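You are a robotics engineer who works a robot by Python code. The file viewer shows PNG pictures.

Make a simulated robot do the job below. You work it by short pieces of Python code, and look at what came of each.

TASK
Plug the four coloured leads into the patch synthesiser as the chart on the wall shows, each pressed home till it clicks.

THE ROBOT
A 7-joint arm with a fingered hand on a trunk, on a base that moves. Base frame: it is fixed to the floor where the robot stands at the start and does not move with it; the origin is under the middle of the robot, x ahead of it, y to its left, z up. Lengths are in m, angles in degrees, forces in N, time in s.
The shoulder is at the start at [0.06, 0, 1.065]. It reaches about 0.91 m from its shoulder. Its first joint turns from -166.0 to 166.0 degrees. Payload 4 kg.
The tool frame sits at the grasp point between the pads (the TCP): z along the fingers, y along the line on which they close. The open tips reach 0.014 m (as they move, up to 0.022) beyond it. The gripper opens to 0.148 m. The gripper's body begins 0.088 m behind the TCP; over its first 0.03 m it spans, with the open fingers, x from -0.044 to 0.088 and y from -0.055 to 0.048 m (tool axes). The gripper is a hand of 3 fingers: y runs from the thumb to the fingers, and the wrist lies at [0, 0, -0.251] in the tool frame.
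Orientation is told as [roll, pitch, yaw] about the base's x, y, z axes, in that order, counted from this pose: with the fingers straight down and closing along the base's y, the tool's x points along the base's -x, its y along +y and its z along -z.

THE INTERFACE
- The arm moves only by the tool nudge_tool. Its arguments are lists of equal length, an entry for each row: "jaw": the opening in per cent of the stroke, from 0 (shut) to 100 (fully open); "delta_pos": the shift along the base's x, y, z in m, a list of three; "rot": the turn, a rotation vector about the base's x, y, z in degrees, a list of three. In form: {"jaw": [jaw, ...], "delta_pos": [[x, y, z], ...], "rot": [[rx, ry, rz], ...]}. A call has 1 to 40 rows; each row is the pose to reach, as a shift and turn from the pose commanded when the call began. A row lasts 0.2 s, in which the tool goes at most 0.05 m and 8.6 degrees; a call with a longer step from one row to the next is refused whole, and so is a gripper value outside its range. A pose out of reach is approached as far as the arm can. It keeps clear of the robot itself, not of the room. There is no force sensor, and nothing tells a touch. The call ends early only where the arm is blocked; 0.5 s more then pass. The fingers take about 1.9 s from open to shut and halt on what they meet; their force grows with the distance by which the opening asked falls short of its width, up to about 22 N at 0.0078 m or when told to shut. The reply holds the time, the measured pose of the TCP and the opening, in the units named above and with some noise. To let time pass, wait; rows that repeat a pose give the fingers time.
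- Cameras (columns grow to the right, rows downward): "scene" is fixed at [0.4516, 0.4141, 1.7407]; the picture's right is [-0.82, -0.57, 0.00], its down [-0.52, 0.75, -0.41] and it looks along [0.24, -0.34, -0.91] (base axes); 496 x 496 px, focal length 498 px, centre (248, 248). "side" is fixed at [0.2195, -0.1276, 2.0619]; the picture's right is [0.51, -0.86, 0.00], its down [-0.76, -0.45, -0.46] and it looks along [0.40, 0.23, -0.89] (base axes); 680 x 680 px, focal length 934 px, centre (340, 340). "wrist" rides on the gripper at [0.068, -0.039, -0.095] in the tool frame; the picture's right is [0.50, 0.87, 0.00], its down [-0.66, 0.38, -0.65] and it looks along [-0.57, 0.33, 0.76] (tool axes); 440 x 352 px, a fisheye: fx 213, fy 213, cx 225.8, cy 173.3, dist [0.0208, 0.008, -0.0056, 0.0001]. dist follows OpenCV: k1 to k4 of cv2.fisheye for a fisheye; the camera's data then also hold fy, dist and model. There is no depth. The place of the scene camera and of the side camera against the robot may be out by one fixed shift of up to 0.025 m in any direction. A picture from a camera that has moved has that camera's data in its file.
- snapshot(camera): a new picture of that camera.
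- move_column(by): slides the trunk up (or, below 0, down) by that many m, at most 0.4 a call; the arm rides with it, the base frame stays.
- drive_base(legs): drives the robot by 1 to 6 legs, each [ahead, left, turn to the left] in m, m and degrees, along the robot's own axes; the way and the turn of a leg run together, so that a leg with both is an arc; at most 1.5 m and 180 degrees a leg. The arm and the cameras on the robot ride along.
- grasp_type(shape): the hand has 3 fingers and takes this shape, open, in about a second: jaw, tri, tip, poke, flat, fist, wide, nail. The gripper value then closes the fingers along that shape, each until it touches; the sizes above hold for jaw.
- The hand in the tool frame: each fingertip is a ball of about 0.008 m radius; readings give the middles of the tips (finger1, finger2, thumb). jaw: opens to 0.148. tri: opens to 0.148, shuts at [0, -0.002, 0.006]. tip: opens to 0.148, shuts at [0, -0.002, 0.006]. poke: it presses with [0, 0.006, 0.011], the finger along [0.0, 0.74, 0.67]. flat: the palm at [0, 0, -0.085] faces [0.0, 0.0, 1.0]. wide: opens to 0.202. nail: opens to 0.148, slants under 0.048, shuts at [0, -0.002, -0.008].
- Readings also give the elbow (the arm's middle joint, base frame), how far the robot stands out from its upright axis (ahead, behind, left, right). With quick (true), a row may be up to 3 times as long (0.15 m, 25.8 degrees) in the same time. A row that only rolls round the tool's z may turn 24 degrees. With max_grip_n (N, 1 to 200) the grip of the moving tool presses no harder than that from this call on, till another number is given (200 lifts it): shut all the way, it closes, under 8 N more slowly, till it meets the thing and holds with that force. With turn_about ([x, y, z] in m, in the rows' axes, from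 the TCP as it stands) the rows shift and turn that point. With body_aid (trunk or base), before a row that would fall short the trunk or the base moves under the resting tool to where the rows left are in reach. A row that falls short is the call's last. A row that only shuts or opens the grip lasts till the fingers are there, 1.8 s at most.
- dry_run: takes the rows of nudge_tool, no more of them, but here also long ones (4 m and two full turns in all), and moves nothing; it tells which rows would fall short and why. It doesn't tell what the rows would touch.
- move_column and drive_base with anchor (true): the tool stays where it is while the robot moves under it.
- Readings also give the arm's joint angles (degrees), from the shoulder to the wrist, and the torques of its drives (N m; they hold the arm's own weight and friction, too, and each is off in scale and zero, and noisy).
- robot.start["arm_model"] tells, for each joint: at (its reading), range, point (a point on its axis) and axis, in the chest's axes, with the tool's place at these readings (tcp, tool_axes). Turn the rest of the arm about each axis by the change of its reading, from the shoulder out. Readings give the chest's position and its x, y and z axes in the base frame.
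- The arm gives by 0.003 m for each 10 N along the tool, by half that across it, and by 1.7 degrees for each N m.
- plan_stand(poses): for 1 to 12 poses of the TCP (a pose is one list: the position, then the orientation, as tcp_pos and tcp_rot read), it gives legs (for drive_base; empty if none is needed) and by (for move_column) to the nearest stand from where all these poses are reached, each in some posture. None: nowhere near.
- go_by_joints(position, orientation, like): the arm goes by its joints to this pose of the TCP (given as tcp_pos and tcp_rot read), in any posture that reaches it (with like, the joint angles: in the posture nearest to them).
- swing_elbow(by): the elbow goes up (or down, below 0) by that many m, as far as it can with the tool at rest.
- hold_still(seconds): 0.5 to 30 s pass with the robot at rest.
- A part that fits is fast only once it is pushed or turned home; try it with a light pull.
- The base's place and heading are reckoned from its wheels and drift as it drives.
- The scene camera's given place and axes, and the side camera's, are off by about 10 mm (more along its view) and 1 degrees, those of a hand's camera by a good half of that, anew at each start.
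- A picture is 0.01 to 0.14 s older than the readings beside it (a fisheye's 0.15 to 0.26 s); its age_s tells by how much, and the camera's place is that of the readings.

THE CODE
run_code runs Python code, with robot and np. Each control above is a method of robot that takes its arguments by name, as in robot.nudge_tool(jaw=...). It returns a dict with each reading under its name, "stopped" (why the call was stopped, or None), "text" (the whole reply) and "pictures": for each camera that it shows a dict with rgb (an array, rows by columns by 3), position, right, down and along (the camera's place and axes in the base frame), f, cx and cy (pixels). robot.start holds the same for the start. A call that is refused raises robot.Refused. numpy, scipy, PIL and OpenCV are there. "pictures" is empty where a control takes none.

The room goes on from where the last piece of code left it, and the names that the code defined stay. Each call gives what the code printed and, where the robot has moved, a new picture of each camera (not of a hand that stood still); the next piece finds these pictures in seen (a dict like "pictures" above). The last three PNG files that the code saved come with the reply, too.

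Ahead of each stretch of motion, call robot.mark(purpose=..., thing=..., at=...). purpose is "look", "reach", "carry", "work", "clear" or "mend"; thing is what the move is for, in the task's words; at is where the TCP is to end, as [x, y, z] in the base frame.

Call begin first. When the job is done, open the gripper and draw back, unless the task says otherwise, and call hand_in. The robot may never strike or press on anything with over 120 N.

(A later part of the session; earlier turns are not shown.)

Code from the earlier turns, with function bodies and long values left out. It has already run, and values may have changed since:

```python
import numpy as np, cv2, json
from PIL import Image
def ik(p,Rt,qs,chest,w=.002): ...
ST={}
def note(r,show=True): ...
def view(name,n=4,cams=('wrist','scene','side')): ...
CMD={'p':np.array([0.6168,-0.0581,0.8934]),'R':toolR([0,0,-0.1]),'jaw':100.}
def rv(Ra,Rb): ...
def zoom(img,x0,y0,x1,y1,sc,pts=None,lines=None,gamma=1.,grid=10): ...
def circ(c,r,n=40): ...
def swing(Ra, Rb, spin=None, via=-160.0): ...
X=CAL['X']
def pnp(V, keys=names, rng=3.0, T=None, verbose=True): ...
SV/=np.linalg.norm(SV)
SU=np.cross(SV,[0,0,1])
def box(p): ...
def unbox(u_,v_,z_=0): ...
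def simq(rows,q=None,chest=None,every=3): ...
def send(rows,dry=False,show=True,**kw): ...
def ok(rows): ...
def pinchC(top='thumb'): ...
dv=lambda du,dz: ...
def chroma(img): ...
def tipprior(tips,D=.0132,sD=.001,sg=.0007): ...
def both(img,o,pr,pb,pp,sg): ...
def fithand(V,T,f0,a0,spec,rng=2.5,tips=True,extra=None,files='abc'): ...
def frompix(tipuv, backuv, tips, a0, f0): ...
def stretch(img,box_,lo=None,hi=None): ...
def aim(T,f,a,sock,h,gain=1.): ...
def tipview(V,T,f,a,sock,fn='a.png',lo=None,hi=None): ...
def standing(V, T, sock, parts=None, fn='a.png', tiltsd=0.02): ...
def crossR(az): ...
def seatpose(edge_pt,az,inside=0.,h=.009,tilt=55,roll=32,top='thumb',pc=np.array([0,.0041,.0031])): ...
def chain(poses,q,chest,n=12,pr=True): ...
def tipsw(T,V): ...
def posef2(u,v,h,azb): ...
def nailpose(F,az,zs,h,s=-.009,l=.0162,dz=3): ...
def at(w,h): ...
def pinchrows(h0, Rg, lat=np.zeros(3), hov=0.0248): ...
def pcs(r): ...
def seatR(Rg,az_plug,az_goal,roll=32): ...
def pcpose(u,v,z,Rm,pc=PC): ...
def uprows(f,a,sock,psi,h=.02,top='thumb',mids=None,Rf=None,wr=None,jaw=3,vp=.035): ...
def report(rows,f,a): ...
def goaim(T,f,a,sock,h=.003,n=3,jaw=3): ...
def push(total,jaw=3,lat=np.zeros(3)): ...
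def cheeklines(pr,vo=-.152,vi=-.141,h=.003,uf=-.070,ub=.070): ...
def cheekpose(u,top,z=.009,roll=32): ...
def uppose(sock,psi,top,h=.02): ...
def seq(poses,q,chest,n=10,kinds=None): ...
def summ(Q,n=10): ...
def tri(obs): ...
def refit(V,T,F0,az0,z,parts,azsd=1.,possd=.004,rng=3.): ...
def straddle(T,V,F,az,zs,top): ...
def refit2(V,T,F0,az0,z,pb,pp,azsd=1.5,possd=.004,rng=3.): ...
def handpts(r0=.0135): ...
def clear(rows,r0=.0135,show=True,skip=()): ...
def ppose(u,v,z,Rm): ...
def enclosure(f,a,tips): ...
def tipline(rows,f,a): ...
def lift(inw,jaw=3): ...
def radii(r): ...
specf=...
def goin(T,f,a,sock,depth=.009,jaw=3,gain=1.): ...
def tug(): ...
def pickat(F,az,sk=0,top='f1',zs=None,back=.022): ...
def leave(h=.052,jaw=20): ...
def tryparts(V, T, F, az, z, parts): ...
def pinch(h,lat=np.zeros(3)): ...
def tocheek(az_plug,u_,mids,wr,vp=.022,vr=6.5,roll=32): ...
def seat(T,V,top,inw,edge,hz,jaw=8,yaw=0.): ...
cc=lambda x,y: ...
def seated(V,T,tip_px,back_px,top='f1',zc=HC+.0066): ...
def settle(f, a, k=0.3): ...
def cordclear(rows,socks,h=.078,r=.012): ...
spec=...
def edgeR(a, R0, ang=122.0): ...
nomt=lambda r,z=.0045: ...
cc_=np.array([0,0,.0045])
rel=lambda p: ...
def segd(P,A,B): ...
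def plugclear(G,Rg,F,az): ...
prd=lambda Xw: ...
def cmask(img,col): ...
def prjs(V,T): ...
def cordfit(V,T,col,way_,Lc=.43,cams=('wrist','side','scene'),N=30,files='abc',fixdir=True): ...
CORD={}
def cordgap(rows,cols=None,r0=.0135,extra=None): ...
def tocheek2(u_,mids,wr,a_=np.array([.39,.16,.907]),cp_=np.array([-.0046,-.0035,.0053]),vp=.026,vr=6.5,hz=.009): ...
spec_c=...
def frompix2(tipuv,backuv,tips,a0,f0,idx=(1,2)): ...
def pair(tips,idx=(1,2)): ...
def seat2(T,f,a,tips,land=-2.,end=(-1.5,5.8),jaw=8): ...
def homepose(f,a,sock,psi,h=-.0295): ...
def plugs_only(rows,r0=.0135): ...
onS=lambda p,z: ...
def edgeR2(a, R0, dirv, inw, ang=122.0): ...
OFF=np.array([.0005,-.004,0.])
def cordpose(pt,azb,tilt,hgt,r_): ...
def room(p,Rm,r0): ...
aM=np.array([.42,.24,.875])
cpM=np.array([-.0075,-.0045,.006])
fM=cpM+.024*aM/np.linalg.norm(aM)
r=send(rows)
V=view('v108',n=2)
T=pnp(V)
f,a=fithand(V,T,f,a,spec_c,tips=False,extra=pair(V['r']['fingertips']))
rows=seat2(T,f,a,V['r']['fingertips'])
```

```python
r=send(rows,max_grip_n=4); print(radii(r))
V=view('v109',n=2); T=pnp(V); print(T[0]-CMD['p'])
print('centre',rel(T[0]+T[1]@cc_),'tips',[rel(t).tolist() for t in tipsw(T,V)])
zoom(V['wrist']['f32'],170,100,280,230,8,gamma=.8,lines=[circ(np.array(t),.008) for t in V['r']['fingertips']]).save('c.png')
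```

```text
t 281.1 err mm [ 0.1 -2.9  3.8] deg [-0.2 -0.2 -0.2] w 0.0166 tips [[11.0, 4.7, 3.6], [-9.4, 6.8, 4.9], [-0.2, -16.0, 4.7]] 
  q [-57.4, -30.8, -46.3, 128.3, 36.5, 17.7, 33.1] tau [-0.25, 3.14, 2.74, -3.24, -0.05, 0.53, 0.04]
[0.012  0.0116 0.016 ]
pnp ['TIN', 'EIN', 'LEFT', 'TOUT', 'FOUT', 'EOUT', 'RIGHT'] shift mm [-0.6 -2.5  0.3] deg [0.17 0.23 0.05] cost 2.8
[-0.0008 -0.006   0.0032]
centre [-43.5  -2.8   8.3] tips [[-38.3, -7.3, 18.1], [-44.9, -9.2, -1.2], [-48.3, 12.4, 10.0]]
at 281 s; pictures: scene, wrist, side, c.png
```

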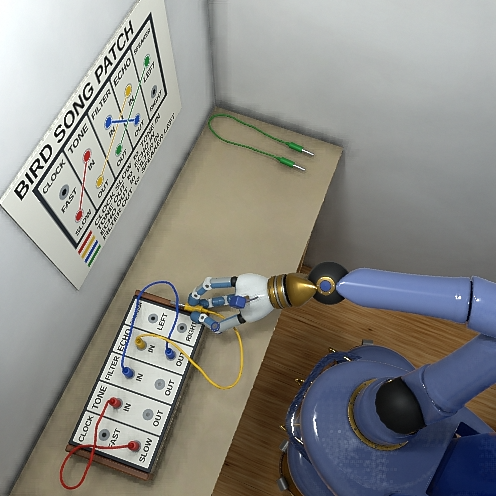

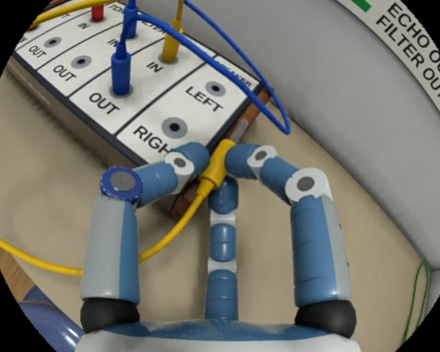

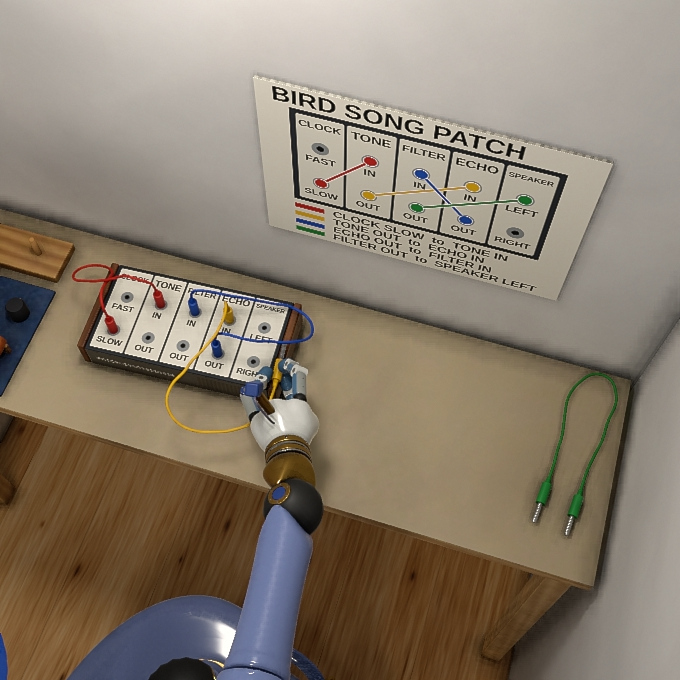

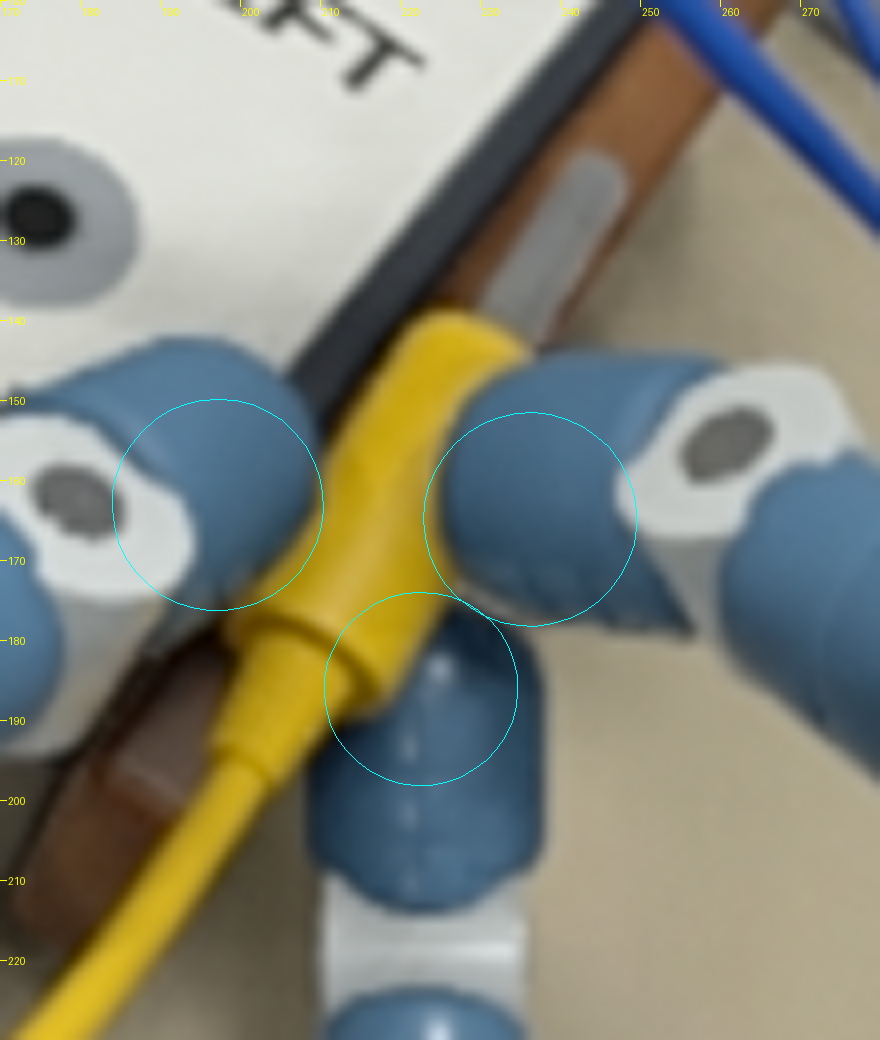

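```python
L=lift(SV); pl=L[-1][0]; Rm=CMD['R']
L=L[:3]+[(pl+du*SU+dv_*SV+[0,0,dz],Rm,3) for du,dv_,dz in [(-.006,0,0),(-.018,0,.008),(-.028,0,.016)]]
cordgap(L,['blue'],extra=(np.array([.008,.001,.027]),np.array([.4,.2,.89]))); print(ok(L))
r=send(L,max_grip_n=12); print(radii(r))
V=view('v110'); T=pnp(V); print(T[0]-CMD['p'])
zoom(V['wrist']['f32'],170,100,280,230,8,gamma=.8).save('c.png')
```

```text
1:b/f10 20 | 2:b/f10 20 | 3:b/plug 18 | 4:b/plug 12 | 5:b/plug 7 | 6:b/plug 2
every row is in reach
True
t 282.7 err mm [-2.5 -1.6  0.5] deg [-0.4 -0.1 -0.1] w 0.0146 tips [[7.5, 4.9, 4.0], [-10.9, 7.1, 4.9], [0.0, -14.8, 5.0]] 
  q [-45.3, -32.9, -36.3, 126.6, 32.6, 25.3, 39.8] tau [-0.4, 1.38, 2.21, -7.27, 0.43, -0.48, 0.01]
[0.009  0.013  0.0148]
pnp ['FAST', 'EIN', 'LEFT', 'TOUT', 'FOUT', 'RIGHT'] shift mm [ 0.1 -3.3 -0.1] deg [0.16 0.11 0.  ] cost 2.3
[-0.0004 -0.0048  0.0004]
at 283 s; pictures: scene, wrist, side, c.png
```

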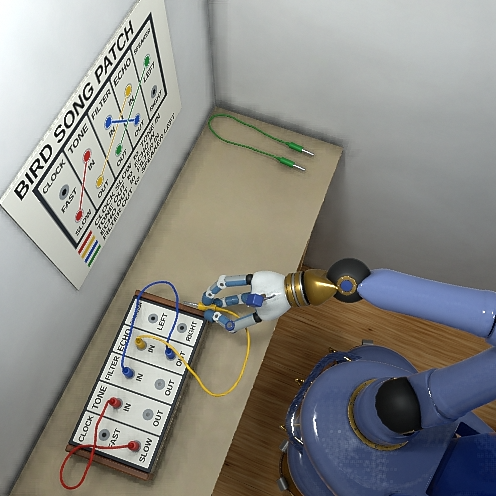

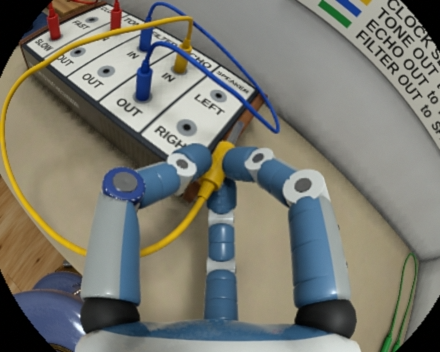

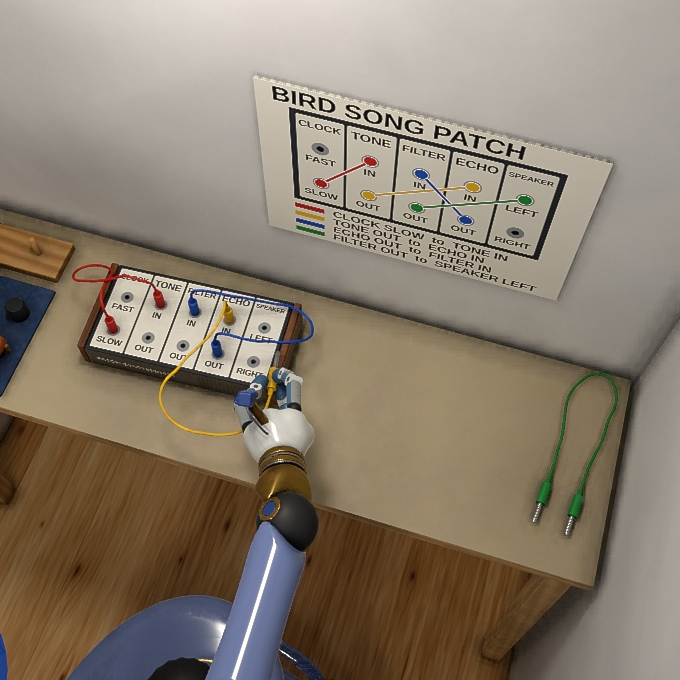

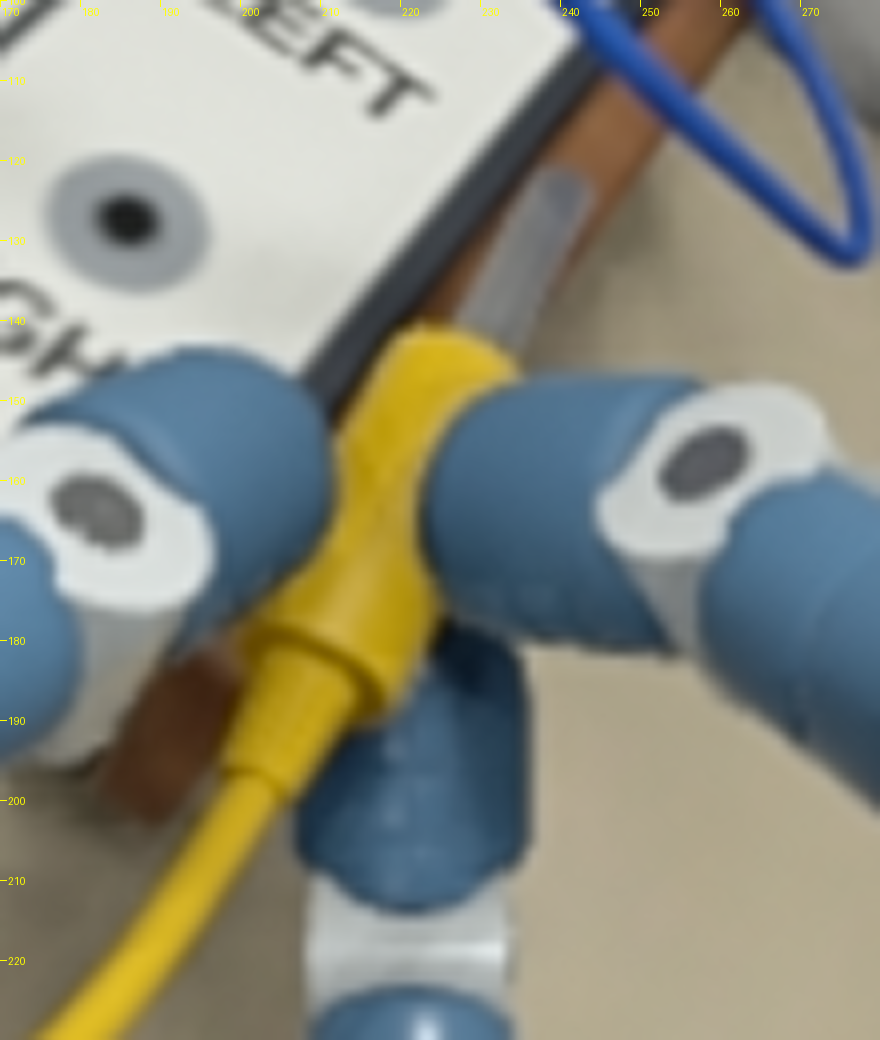

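```python
f,a=frompix(np.array([240,124.]),np.array([209.5,182.5]),V['r']['fingertips'],np.array([.39,.2,.9]),np.array([.006,0,.027]))
f,a=fithand(V,T,f,a,spec,files='d'); enclosure(f,a,V['r']['fingertips'])
bk=T[0]+T[1]@(f-.04*a)
wp=[X['EIN']+[0,0,.04]]+[onS(p,z) for p,z in [((226,312),.065),((210,345),.07),((185,368),.05),((163,392),.02),((168,420),0),((200,434),0),((240,431),.01)]]+[bk]
print(np.linalg.norm(np.diff(wp,axis=0),axis=1).sum())
CORD['yellow']=cordfit(V,T,'yellow',wp,Lc=.41,files='abc')
wp=[X['EOUT']+[0,0,.04]]+[onS(p,z) for p,z in [((219,334),.06),((245,341),.06),((280,344),.04),((305,340),.015),((313,328),.0),((295,309),.01),((260,302),.04),((220,295),.06),((196,292),.06)]]+[X['FIN']+[0,0,.04]]
CORD['blue']=cordfit(V,T,'blue',wp,Lc=.41,files='efg')
ia=[Image.open(x+'.png') for x in 'abcefg']
im=Image.new('RGB',(2100,1400))
for k,i in enumerate(ia): im.paste(i,((k%3)*700,(k//3)*700))
Image.open('d.png').save('h.png'); im.resize((1500,1000)).save('i.png')
```

```text
f [0.0062 0.0016 0.0255] a [0.3608 0.2    0.911 ] theta 24.4 tip [0.0169 0.0075 0.0524] cost 21.0 tip dist [0.0116 0.0134 0.0119] axial [-0.0185 -0.0239 -0.0242]
gaps between the tips, round the barrel [ 90. 150. 119.]
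0.4087278443683281
[29, -54, 40] [18, -58, 64] [-4, -62, 79] [-30, -58, 82] [-55, -48, 81] [-77, -34, 76] [-98, -20, 66] [-120, -8, 56] [-145, -13, 49] [-158, -33, 38] [-162, -58, 29] [-162, -85, 32] [-159, -110, 40] [-145, -134, 45] [-120, -151, 43] [-89, -154, 41]
[-29, -54, 40] [-27, -65, 65] [-27, -93, 67] [-22, -119, 60] [-12, -142, 48] [1, -161, 33] [19, -176, 18] [43, -178, 5] [64, -160, 4] [67, -134, 13] [59, -110, 25] [52, -85, 37] [45, -61, 49] [39, -36, 59] [34, -10, 63] [29, 0, 40]
at 283 s; pictures: g.png, h.png, i.png
```

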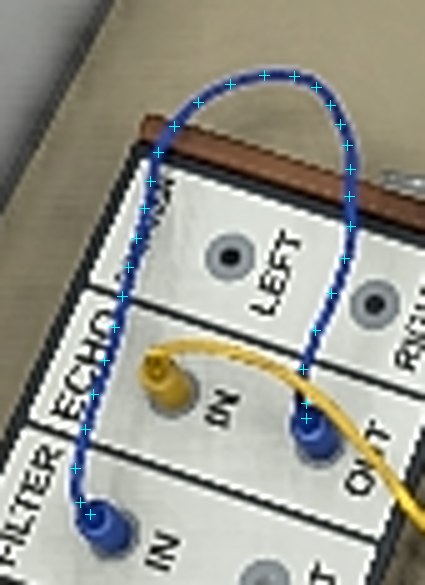

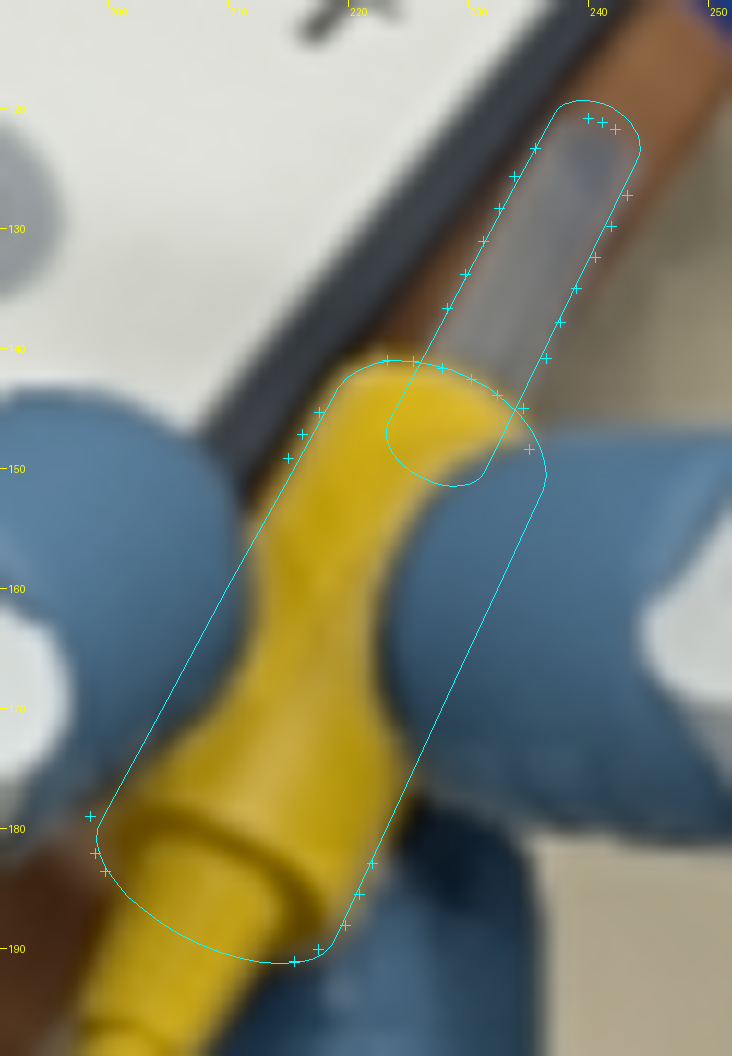

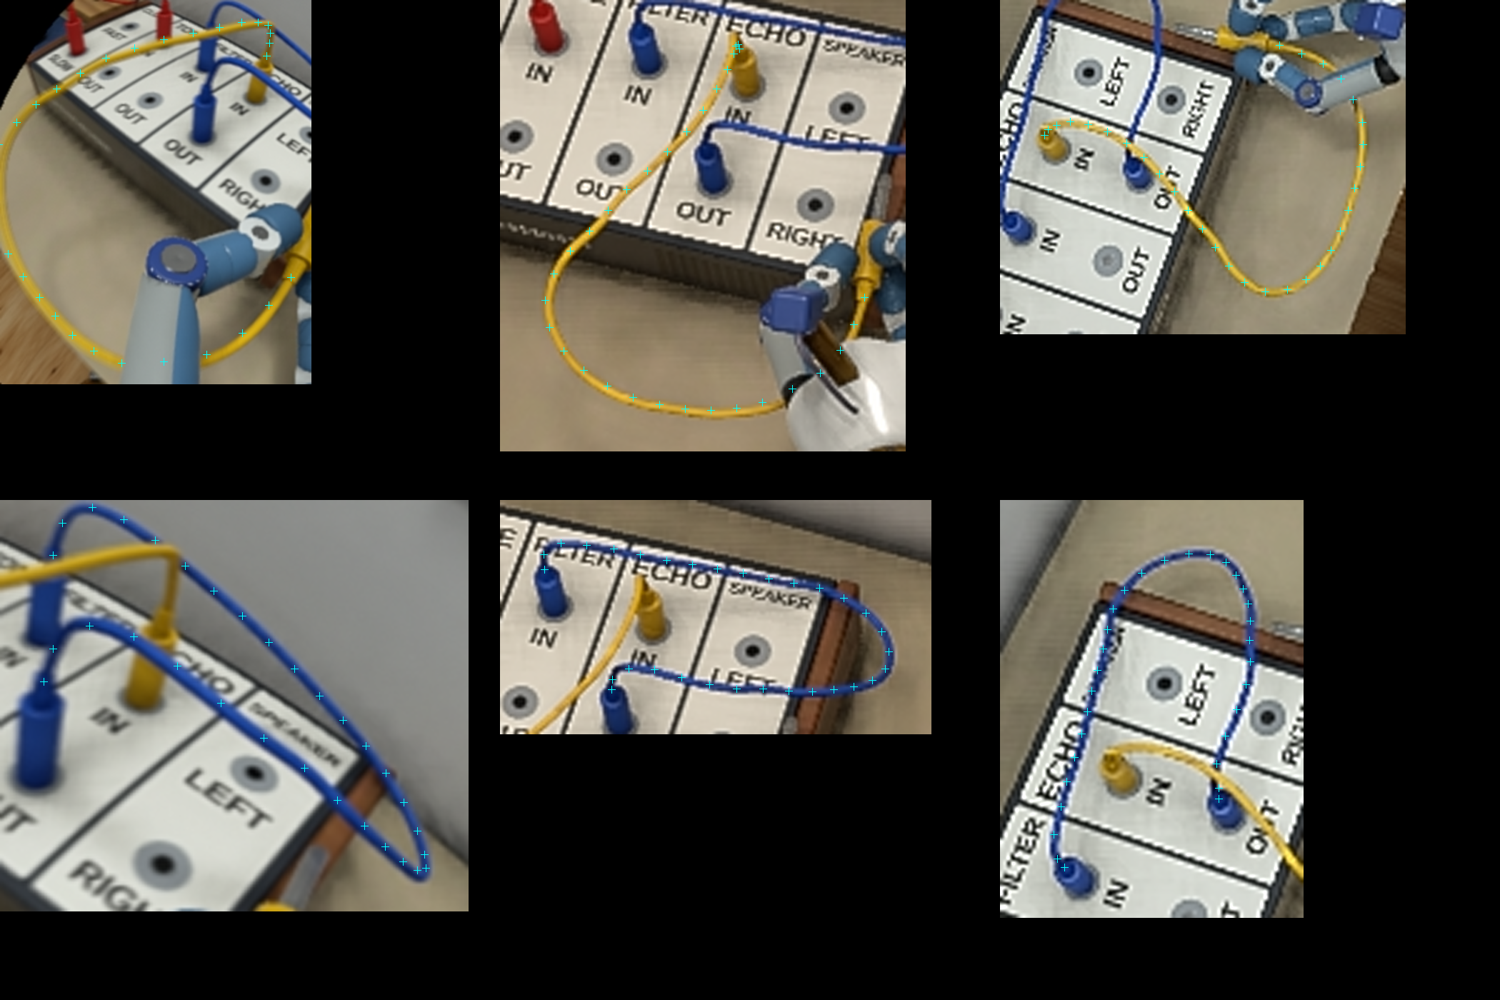

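```python
fs,as_=settle(f,a,.3); print(fs,as_)
wp=[X['TIN']+[0,0,.04]]+[onS(p,z) for p,z in [((155,282),.06),((140,276),.07),((110,276),.06),((85,281),.04),((74,275),.03),((85,267),.03),((108,268),.05),((104,290),.07),((104,308),.06)]]+[X['SLOW']+[0,0,.04]]
CORD['red']=cordfit(V,T,'red',wp,Lc=.41,cams=('side','scene'),files='ab')
for psi in(165,175,-175,-165,-150):
    hp=homepose(fs,as_,'TOUT',psi); print(psi,plugs_only([hp]),plugs_only([hp],.0229)); cordgap([homepose(fs,as_,'TOUT',psi,h) for h in(.06,.02,0,-.015,-.0295)],['red','blue'],extra=(fs,as_))
sav=dict(CMD); qn=np.array(ST['r']['joint angles'],float); ch=np.array(ST['r']['chest position'])
for dz in(.04,.06,.08):
    CMD.update(p=sav['p']-.022*SU+[0,0,dz]); z0=box(CMD['p']+OFF)[2]
    mids=[unbox(-.105,-.10,max(.125,z0+.015)),unbox(-.09,-.01,.14),unbox(-.05,.05,.125)]
    rows,Ri=uprows(fs,as_,'TOUT',180,h=.016,top='f1',mids=mids,Rf=lambda Ri:swing(CMD['R'],Ri,spin=160,via=-160),wr=[.25,.6,.92,1,1],vp=.028)
    q=qn.copy(); Q=[];worst=0
    for p,Rm,_ in rows+[(rows[-1][0]-[0,0,.056],Ri,3)]:
        q,e=ik(p,Rm,q,ch+[0,0,dz]); Q.append(q); worst=max(worst,e)
    Q=np.array(Q); print(dz,'worst',round(worst,2),summ(Q),'minj4',Q[:,3].min().round(0),'end',Q[-2].round(0))
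tipline(rows,fs,as_); cordgap(rows,extra=(fs,as_))
CMD.update(sav)
```

```text
[0.0039 0.0003 0.0265] [0.2574 0.1427 0.9557]
[29, 54, 40] [21, 50, 64] [25, 72, 75] [28, 100, 70] [23, 125, 58] [23, 149, 44] [26, 172, 30] [35, 193, 15] [58, 198, 1] [74, 178, -3] [69, 152, 6] [54, 136, 23] [34, 129, 41] [11, 125, 57] [-14, 117, 60] [-29, 108, 40]
165 {'TIN': 24, 'SLOW': 20, 'EOUT': 58, 'FIN': 53, 'EIN': 85} {'TIN': 21, 'SLOW': 22, 'EOUT': 54, 'FIN': 51, 'EIN': 81}
1:r/plug 45 | 2:r/f21 23 | 3:r/f21 18 | 4:r/f21 15 | 5:r/f22 13
175 {'TIN': 29, 'SLOW': 15, 'EOUT': 55, 'FIN': 48, 'EIN': 80} {'TIN': 27, 'SLOW': 15, 'EOUT': 51, 'FIN': 45, 'EIN': 75}
1:r/plug 45 | 2:r/f21 27 | 3:r/f21 23 | 4:r/f21 21 | 5:r/f22 15
-175 {'TIN': 34, 'SLOW': 10, 'EOUT': 54, 'FIN': 43, 'EIN': 75} {'TIN': 34, 'SLOW': 9, 'EOUT': 50, 'FIN': 39, 'EIN': 71}
1:r/plug 45 | 2:r/f21 31 | 3:r/f21 24 | 4:r/f21 17 | 5:r/f22 11
-165 {'TIN': 39, 'SLOW': 6, 'EOUT': 54, 'FIN': 39, 'EIN': 71} {'TIN': 39, 'SLOW': 3, 'EOUT': 51, 'FIN': 34, 'EIN': 67}
1:r/plug 45 | 2:r/f21 33 | 3:r/f21 22 | 4:r/f21 15 | 5:r/f21 9
-150 {'TIN': 33, 'SLOW': 3, 'EOUT': 58, 'FIN': 32, 'EIN': 68} {'TIN': 31, 'SLOW': -3, 'EOUT': 56, 'FIN': 27, 'EIN': 64}
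1:r/plug 45 | 2:r/f21 34 | 3:r/f21 21 | 4:r/f21 14 | 5:r/f21 9
0.04 worst 0.0 margin 19 maxstep 13 min|j6| 27 minj4 55.0 end [-40.  16.   8.  64. -14.  89. -74.]
0.06 worst 0.0 margin 18 maxstep 12 min|j6| 27 minj4 61.0 end [-40.  15.   7.  69. -14.  85. -74.]
0.08 worst 0.0 margin 18 maxstep 11 min|j6| 27 minj4 67.0 end [-40.  14.   7.  73. -14.  81. -73.]
1:[-43, -139, 112] 3:[-48, -127, 115] 5:[-52, -112, 117] 7:[-55, -96, 117] 9:[-56, -81, 114] 11:[-57, -64, 111] 13:[-58, -46, 107] 15:[-58, -29, 103] 17:[-59, -12, 98] 19:[-59, 3, 95] 21:[-58, 16, 90] 23:[-54, 28, 85] 25:[-50, 39, 80] 27:[-44, 47, 73] 29:[-36, 53, 61] 31:[-29, 54, 26] 32:[-29, 54, 16]
1:y/f21 50 | 2:y/f21 52 | 3:b/plug 53 | 4:b/plug 53 | 5:b/plug 53 | 6:b/plug 52 | 7:y/plug 51 | 8:y/plug 46 | 9:y/plug 40 | 10:y/plug 34 | 11:y/plug 29 | 12:y/plug 24 | 13:y/plug 21 | 14:y/plug 21 | 15:y/plug 23 | 16:y/plug 26 | 17:y/plug 30 | 18:y/plug 35 | 19:y/plug 40 | 20:y/plug 45 | 21:y/plug 50 | 22:y/plug 54 | 23:y/th0 58 | 24:y/th1 59 | 25:y/th1 61 | 26:r/plug 64 | 27:r/plug 60 | 28:r/plug 57 | 29:r/plug 52 | 30:r/plug 43 | 31:r/f21 31 | 32:r/f21 27
at 283 s; pictures: a.png, b.png
```

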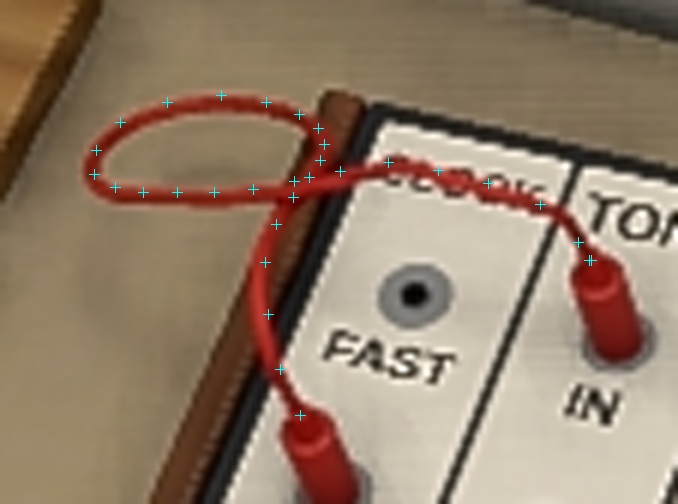

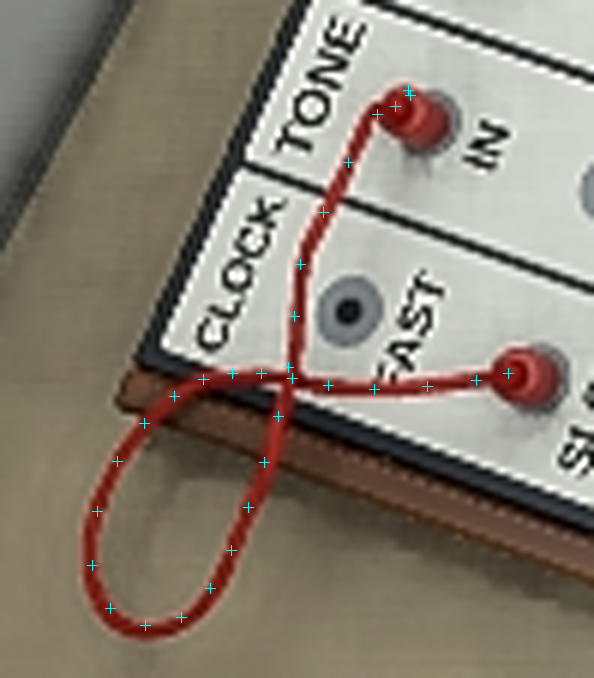

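```python
hp=homepose(fs,as_,'TOUT',168,.016)
robot.mark(purpose='carry',thing='yellow lead',at=[float(v) for v in hp[0]])
r=robot.move_column(by=.07); note(r,False); CMD['p']=CMD['p']+[0,0,.07]; print(np.array(r['tcp_pos'])-CMD['p'],radii(r),r['chest position'])
mids=[unbox(-.025,-.15,.14),unbox(.038,-.095,.153),unbox(.025,-.005,.15),unbox(-.025,.046,.128)]
rows,Ri=uprows(fs,as_,'TOUT',168,h=.016,top='f1',mids=mids,Rf=lambda Ri:swing(CMD['R'],Ri,spin=150,via=-160),wr=[.3,.68,.95,1,1,1],vp=.028)
tipline(rows,fs,as_); clear(rows); cordgap(rows,['red','blue'],extra=(fs,as_)); simq(rows); print(ok(rows))
```

```text
[-0.0019 -0.001   0.001 ] [0.0109 0.013  0.0135] [0.1958, 0.1322, 0.7394]
1:[-19, -142, 102] 3:[-10, -143, 107] 5:[1, -143, 111] 7:[11, -141, 114] 9:[20, -138, 114] 11:[29, -135, 113] 13:[40, -129, 112] 15:[50, -120, 110] 17:[59, -110, 108] 19:[64, -98, 106] 21:[64, -83, 103] 23:[58, -65, 100] 25:[49, -43, 97] 27:[34, -12, 95] 29:[-5, 26, 84] 31:[-29, 53, 46] 33:[-29, 54, 16]
1:synth/f21 84 | 2:synth/f21 89 | 3:synth/f21 95 | 4:synth/f21 101 | 5:EOUT/th1 104 | 6:EOUT/th1 103 | 7:EOUT/th1 103 | 8:EOUT/th1 103 | 9:EOUT/th1 103 | 10:EOUT/th1 103 | 11:EOUT/th1 104 | 12:EOUT/th1 104 | 13:EOUT/th1 105 | 14:EOUT/th1 106 | 15:wall/f21 103 | 16:wall/f21 94 | 17:wall/f21 86 | 18:wall/f21 78 | 19:wall/f21 72 | 20:wall/f21 67 | 21:wall/f21 64 | 22:wall/f22 61 | 23:wall/f22 60 | 24:wall/f22 60 | 25:wall/f22 61 | 26:wall/f22 65 | 27:wall/f22 72 | 28:wall/f22 89 | 29:TIN/f20 92 | 30:TIN/f20 84 | 31:SLOW/f10 59 | 32:SLOW/f10 44 | 33:SLOW/f10 38
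1:b/plug 43 | 2:b/plug 46 | 3:b/plug 49 | 4:b/plug 52 | 5:b/plug 55 | 6:b/plug 58 | 7:b/plug 60 | 8:b/th1 61 | 9:b/th1 60 | 10:b/th1 59 | 11:b/th1 59 | 12:b/th1 59 | 13:b/th1 60 | 14:b/th1 61 | 15:b/th1 63 | 16:b/th1 66 | 17:b/th1 69 | 18:b/plug 67 | 19:b/plug 63 | 20:b/plug 60 | 21:b/plug 56 | 22:b/plug 51 | 23:b/plug 46 | 24:b/plug 41 | 25:b/plug 35 | 26:b/plug 30 | 27:b/plug 27 | 28:b/plug 33 | 29:r/plug 34 | 30:r/plug 39 | 31:r/f20 40 | 32:r/f21 26 | 33:r/f21 22
1 [-45. -32. -36. 125.  31.  26.  40.] 0.0
4 [-41. -27. -30. 120.  21.  28.  35.] 0.0
7 [-39. -22. -25. 113.  10.  33.  30.] 0.0
10 [-39. -17. -23. 105.   0.  40.  22.] 0.0
13 [-42. -10. -22.  96.  -6.  48.  10.] 0.0
16 [-43.  -2. -22.  84.  -7.  57.  -6.] 0.0
19 [-43.   7. -21.  72.  -7.  68. -24.] 0.0
22 [-42.  15. -19.  59.  -7.  80. -42.] 0.0
25 [-41.  23. -15.  45.  -7.  93. -59.] 0.0
28 [-44.  29. -12.  35.  -7. 104. -71.] 0.0
31 [-53.  19. -10.  58. -11.  93. -66.] 0.0
33 [-53.  17. -10.  66. -11.  87. -64.] 0.0
every row is in reach
True
at 284 s; pictures: scene, wrist, side
```

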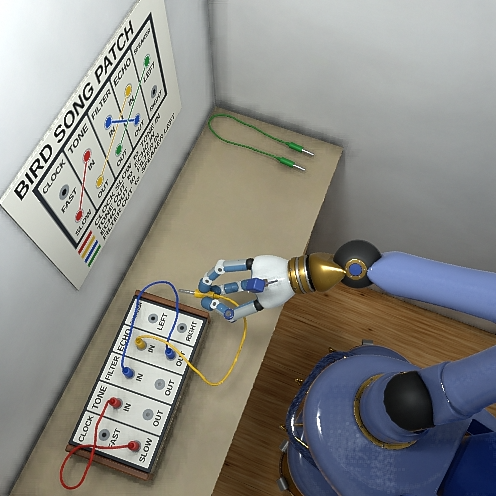

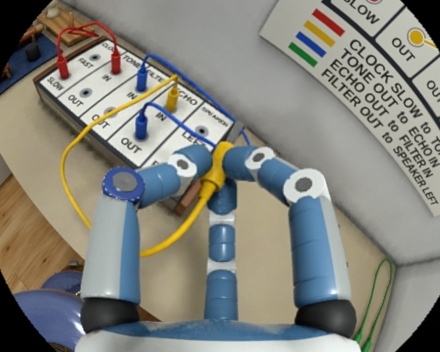

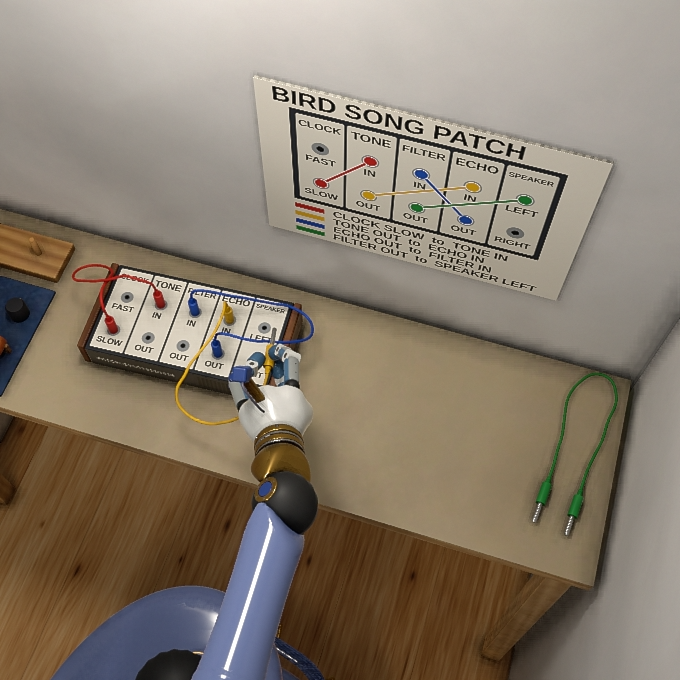

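```python
r=send(rows); print(radii(r))
V=view('v111'); T=pnp(V); print(T[0]-CMD['p'])
zoom(V['wrist']['f32'],170,90,280,220,8,gamma=.8).save('c.png')
Image.fromarray(V['wrist']['f32'].clip(0,255).astype(np.uint8)).resize((1100,880),Image.BICUBIC).save('a.png')
```

```text
t 291.4 err mm [-2.  -0.7 -1.1] deg [ 0.1 -0.1 -0.1] w 0.0142 tips [[7.4, 4.9, 4.0], [-9.8, 7.8, 5.0], [0.0, -13.5, 5.9]] 
  q [-53.9, 16.3, -10.0, 67.8, -11.2, 86.2, -63.8] tau [0.34, -12.85, -0.37, -6.64, -0.25, -0.09, 0.02]
[0.0089 0.0125 0.0135]
pnp ['FIN', 'EIN', 'LEFT', 'SLOW', 'TOUT', 'FOUT', 'EOUT', 'RIGHT'] shift mm [-0.6 -3.  -0.7] deg [-0.12  0.05 -0.17] cost 2.6
[ 0.0003 -0.0036 -0.0008]
at 292 s; pictures: scene, wrist, side, c.png, a.png
```

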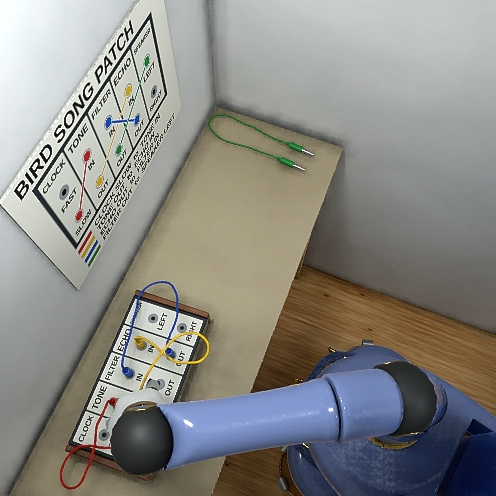

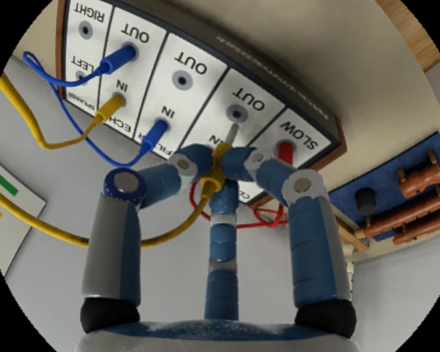

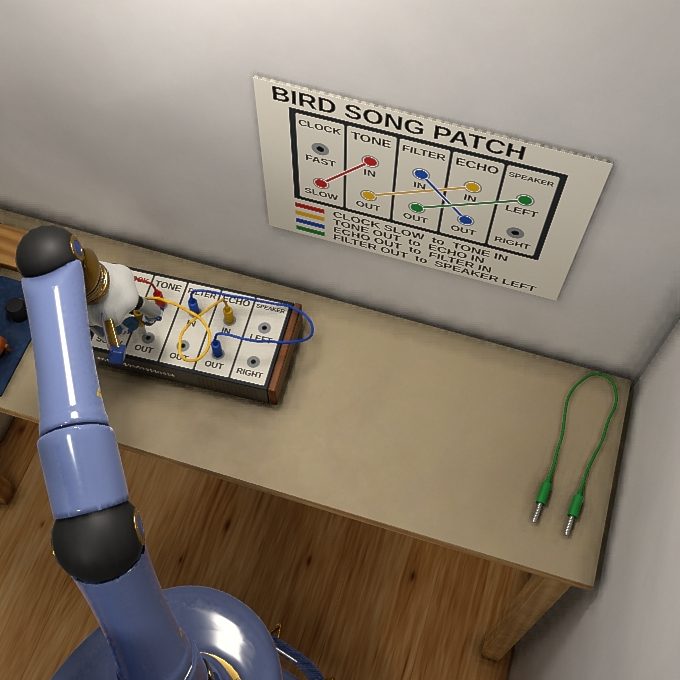

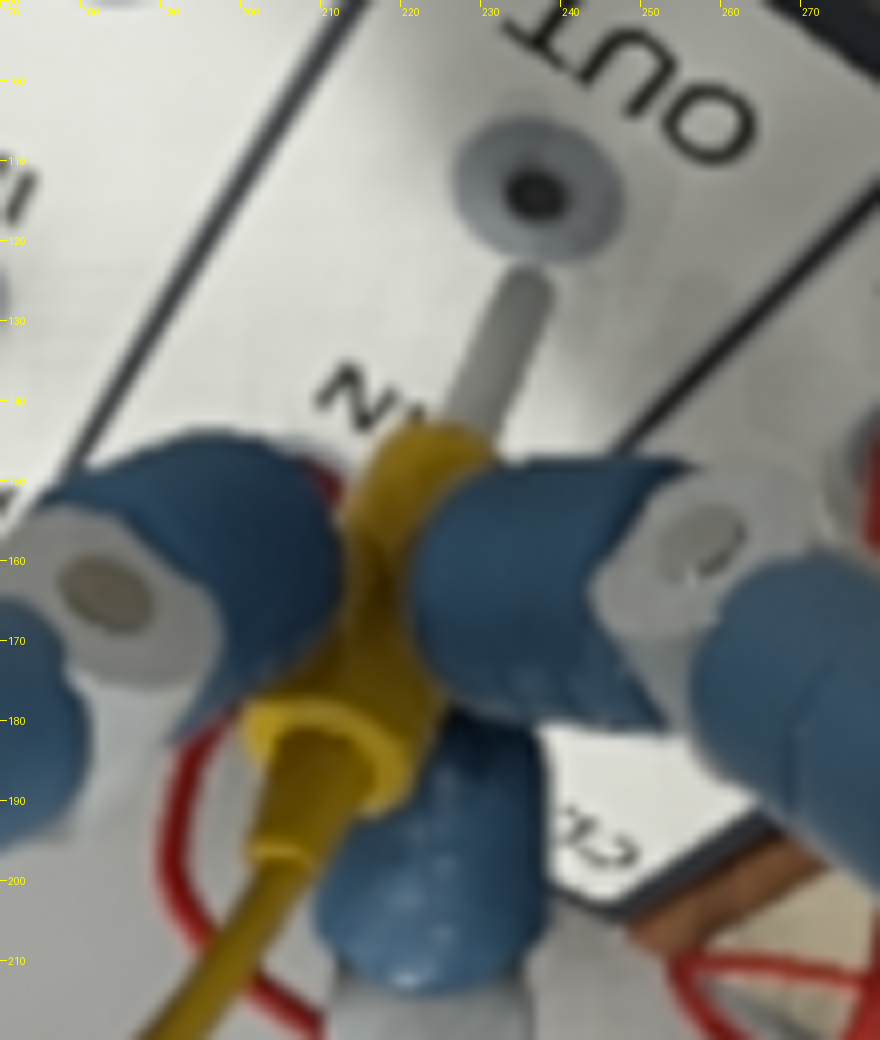

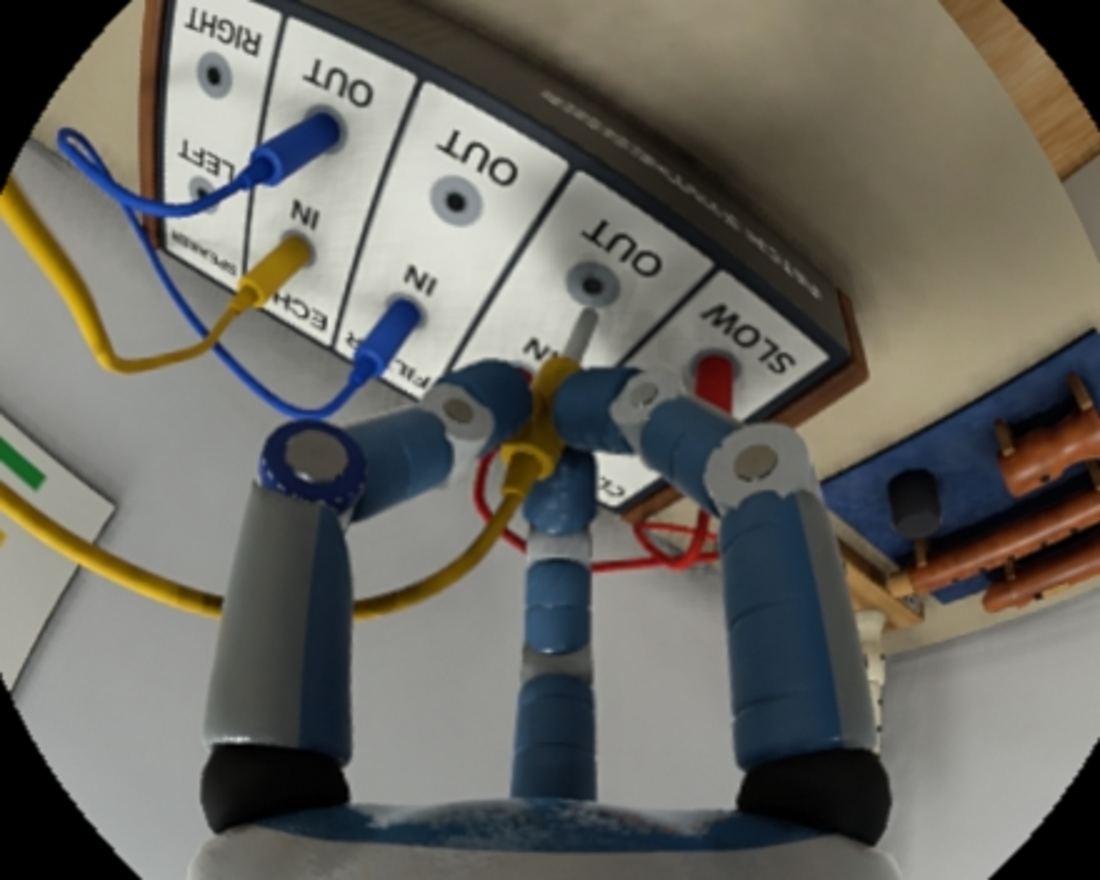

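```python
f,a=frompix(np.array([235.8,126.]),np.array([211,183.]),V['r']['fingertips'],as_,fs); print(f,a)
f,a=fithand(V,T,f,a,specf); enclosure(f,a,V['r']['fingertips'])
tipview(V,T,f,a,'TOUT','b.png'); f0_,a0_=f.copy(),a.copy()
```

```text
[0.0031 0.002  0.0286] [0.2537 0.1743 0.9514]
f [0.0036 0.0018 0.027 ] a [0.2891 0.1677 0.9425] theta 19.5 tip [0.0121 0.0067 0.0548] cost 13.4 tip dist [0.0123 0.012  0.0118] axial [-0.02   -0.0236 -0.0235]
gaps between the tips, round the barrel [161. 109.  90.]
tip vs socket mm [-0.6  2.6 14.7] axis [-0.039  0.015 -0.999]
at 292 s; pictures: a.png, b.png
```

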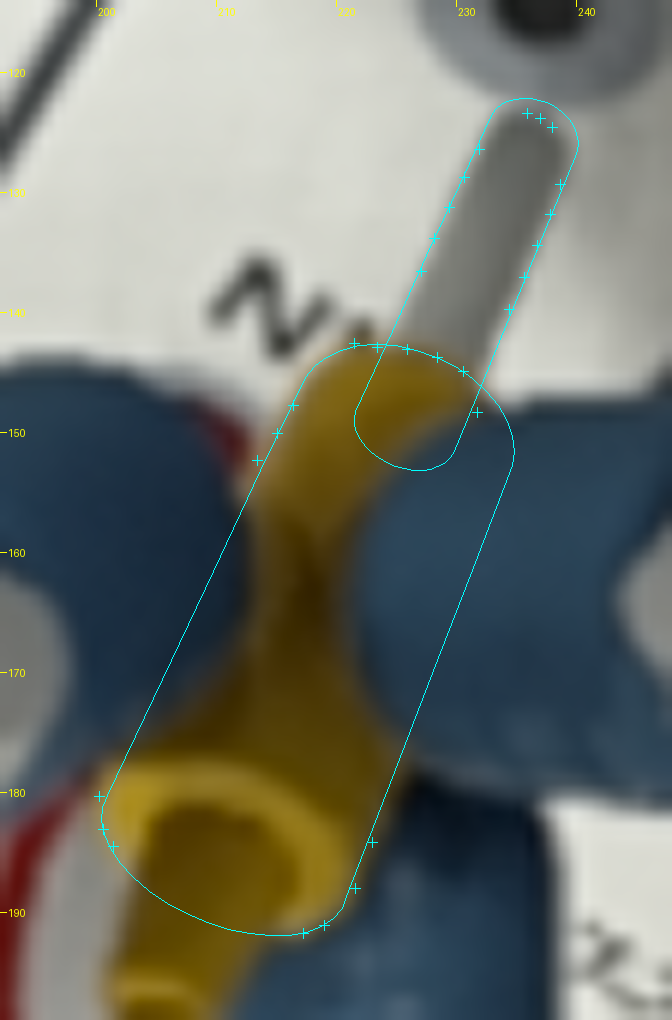

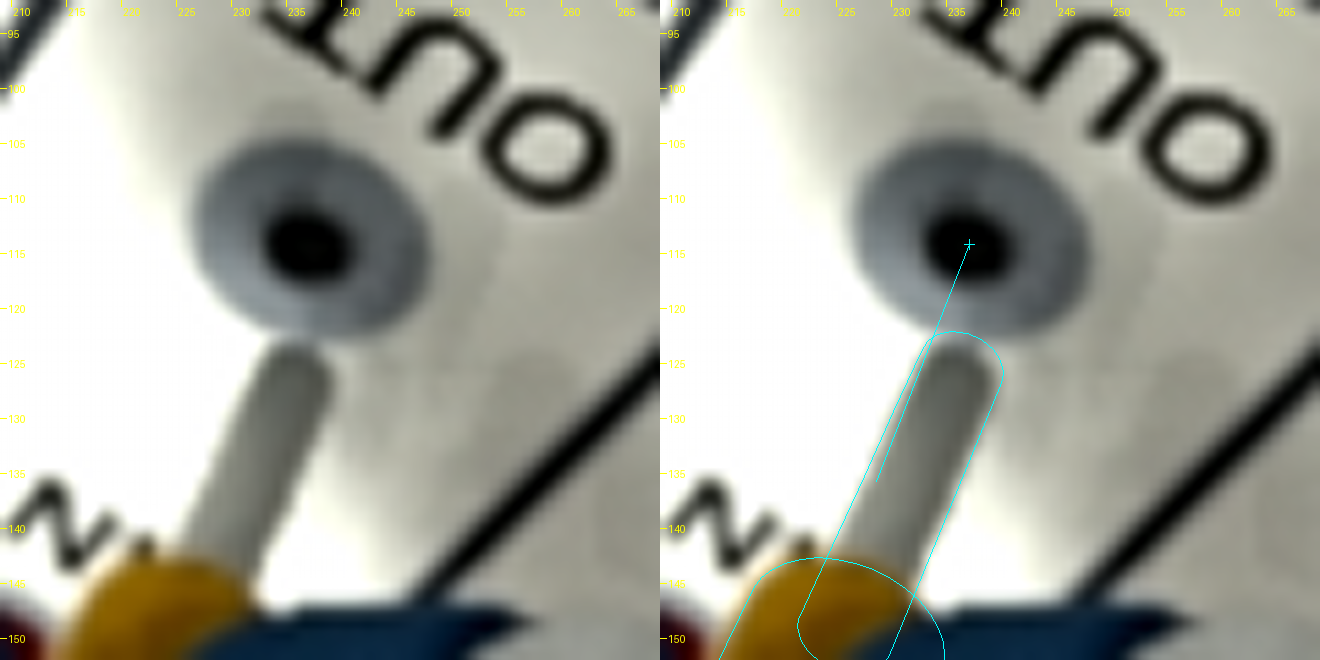

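```python
r=goaim(T,f,a,'TOUT',.004,n=2); print(radii(r))
V=view('v112'); T=pnp(V)
f,a=fithand(V,T,f,a,specf)
tipview(V,T,f,a,'TOUT','b.png')
```

```text
t 292.4 err mm [-0.7  0.2 -0.4] deg [ 0. -0. -0.] w 0.0143 tips [[7.4, 4.9, 4.0], [-9.8, 7.8, 5.0], [0.0, -13.5, 5.9]] 
  q [-55.3, 14.8, -10.0, 72.2, -14.0, 82.7, -61.8] tau [0.67, -11.83, -0.54, -6.61, -0.28, -0.11, -0.01]
[0.0089 0.0125 0.0135]
pnp ['FIN', 'EIN', 'LEFT', 'SLOW', 'TOUT', 'FOUT', 'EOUT', 'RIGHT'] shift mm [ 1.  -3.4  0.2] deg [-0.1   0.07 -0.11] cost 2.9
f [0.0035 0.0016 0.0269] a [0.2993 0.1542 0.9416] theta 19.7 tip [0.0124 0.0061 0.0547] cost 17.1 tip dist [0.0124 0.0117 0.012 ] axial [-0.0199 -0.0237 -0.0232]
tip vs socket mm [-0.3 -0.8  5.3] axis [-0.007 -0.017 -1.   ]
at 292 s; pictures: scene, wrist, side, a.png, b.png
```

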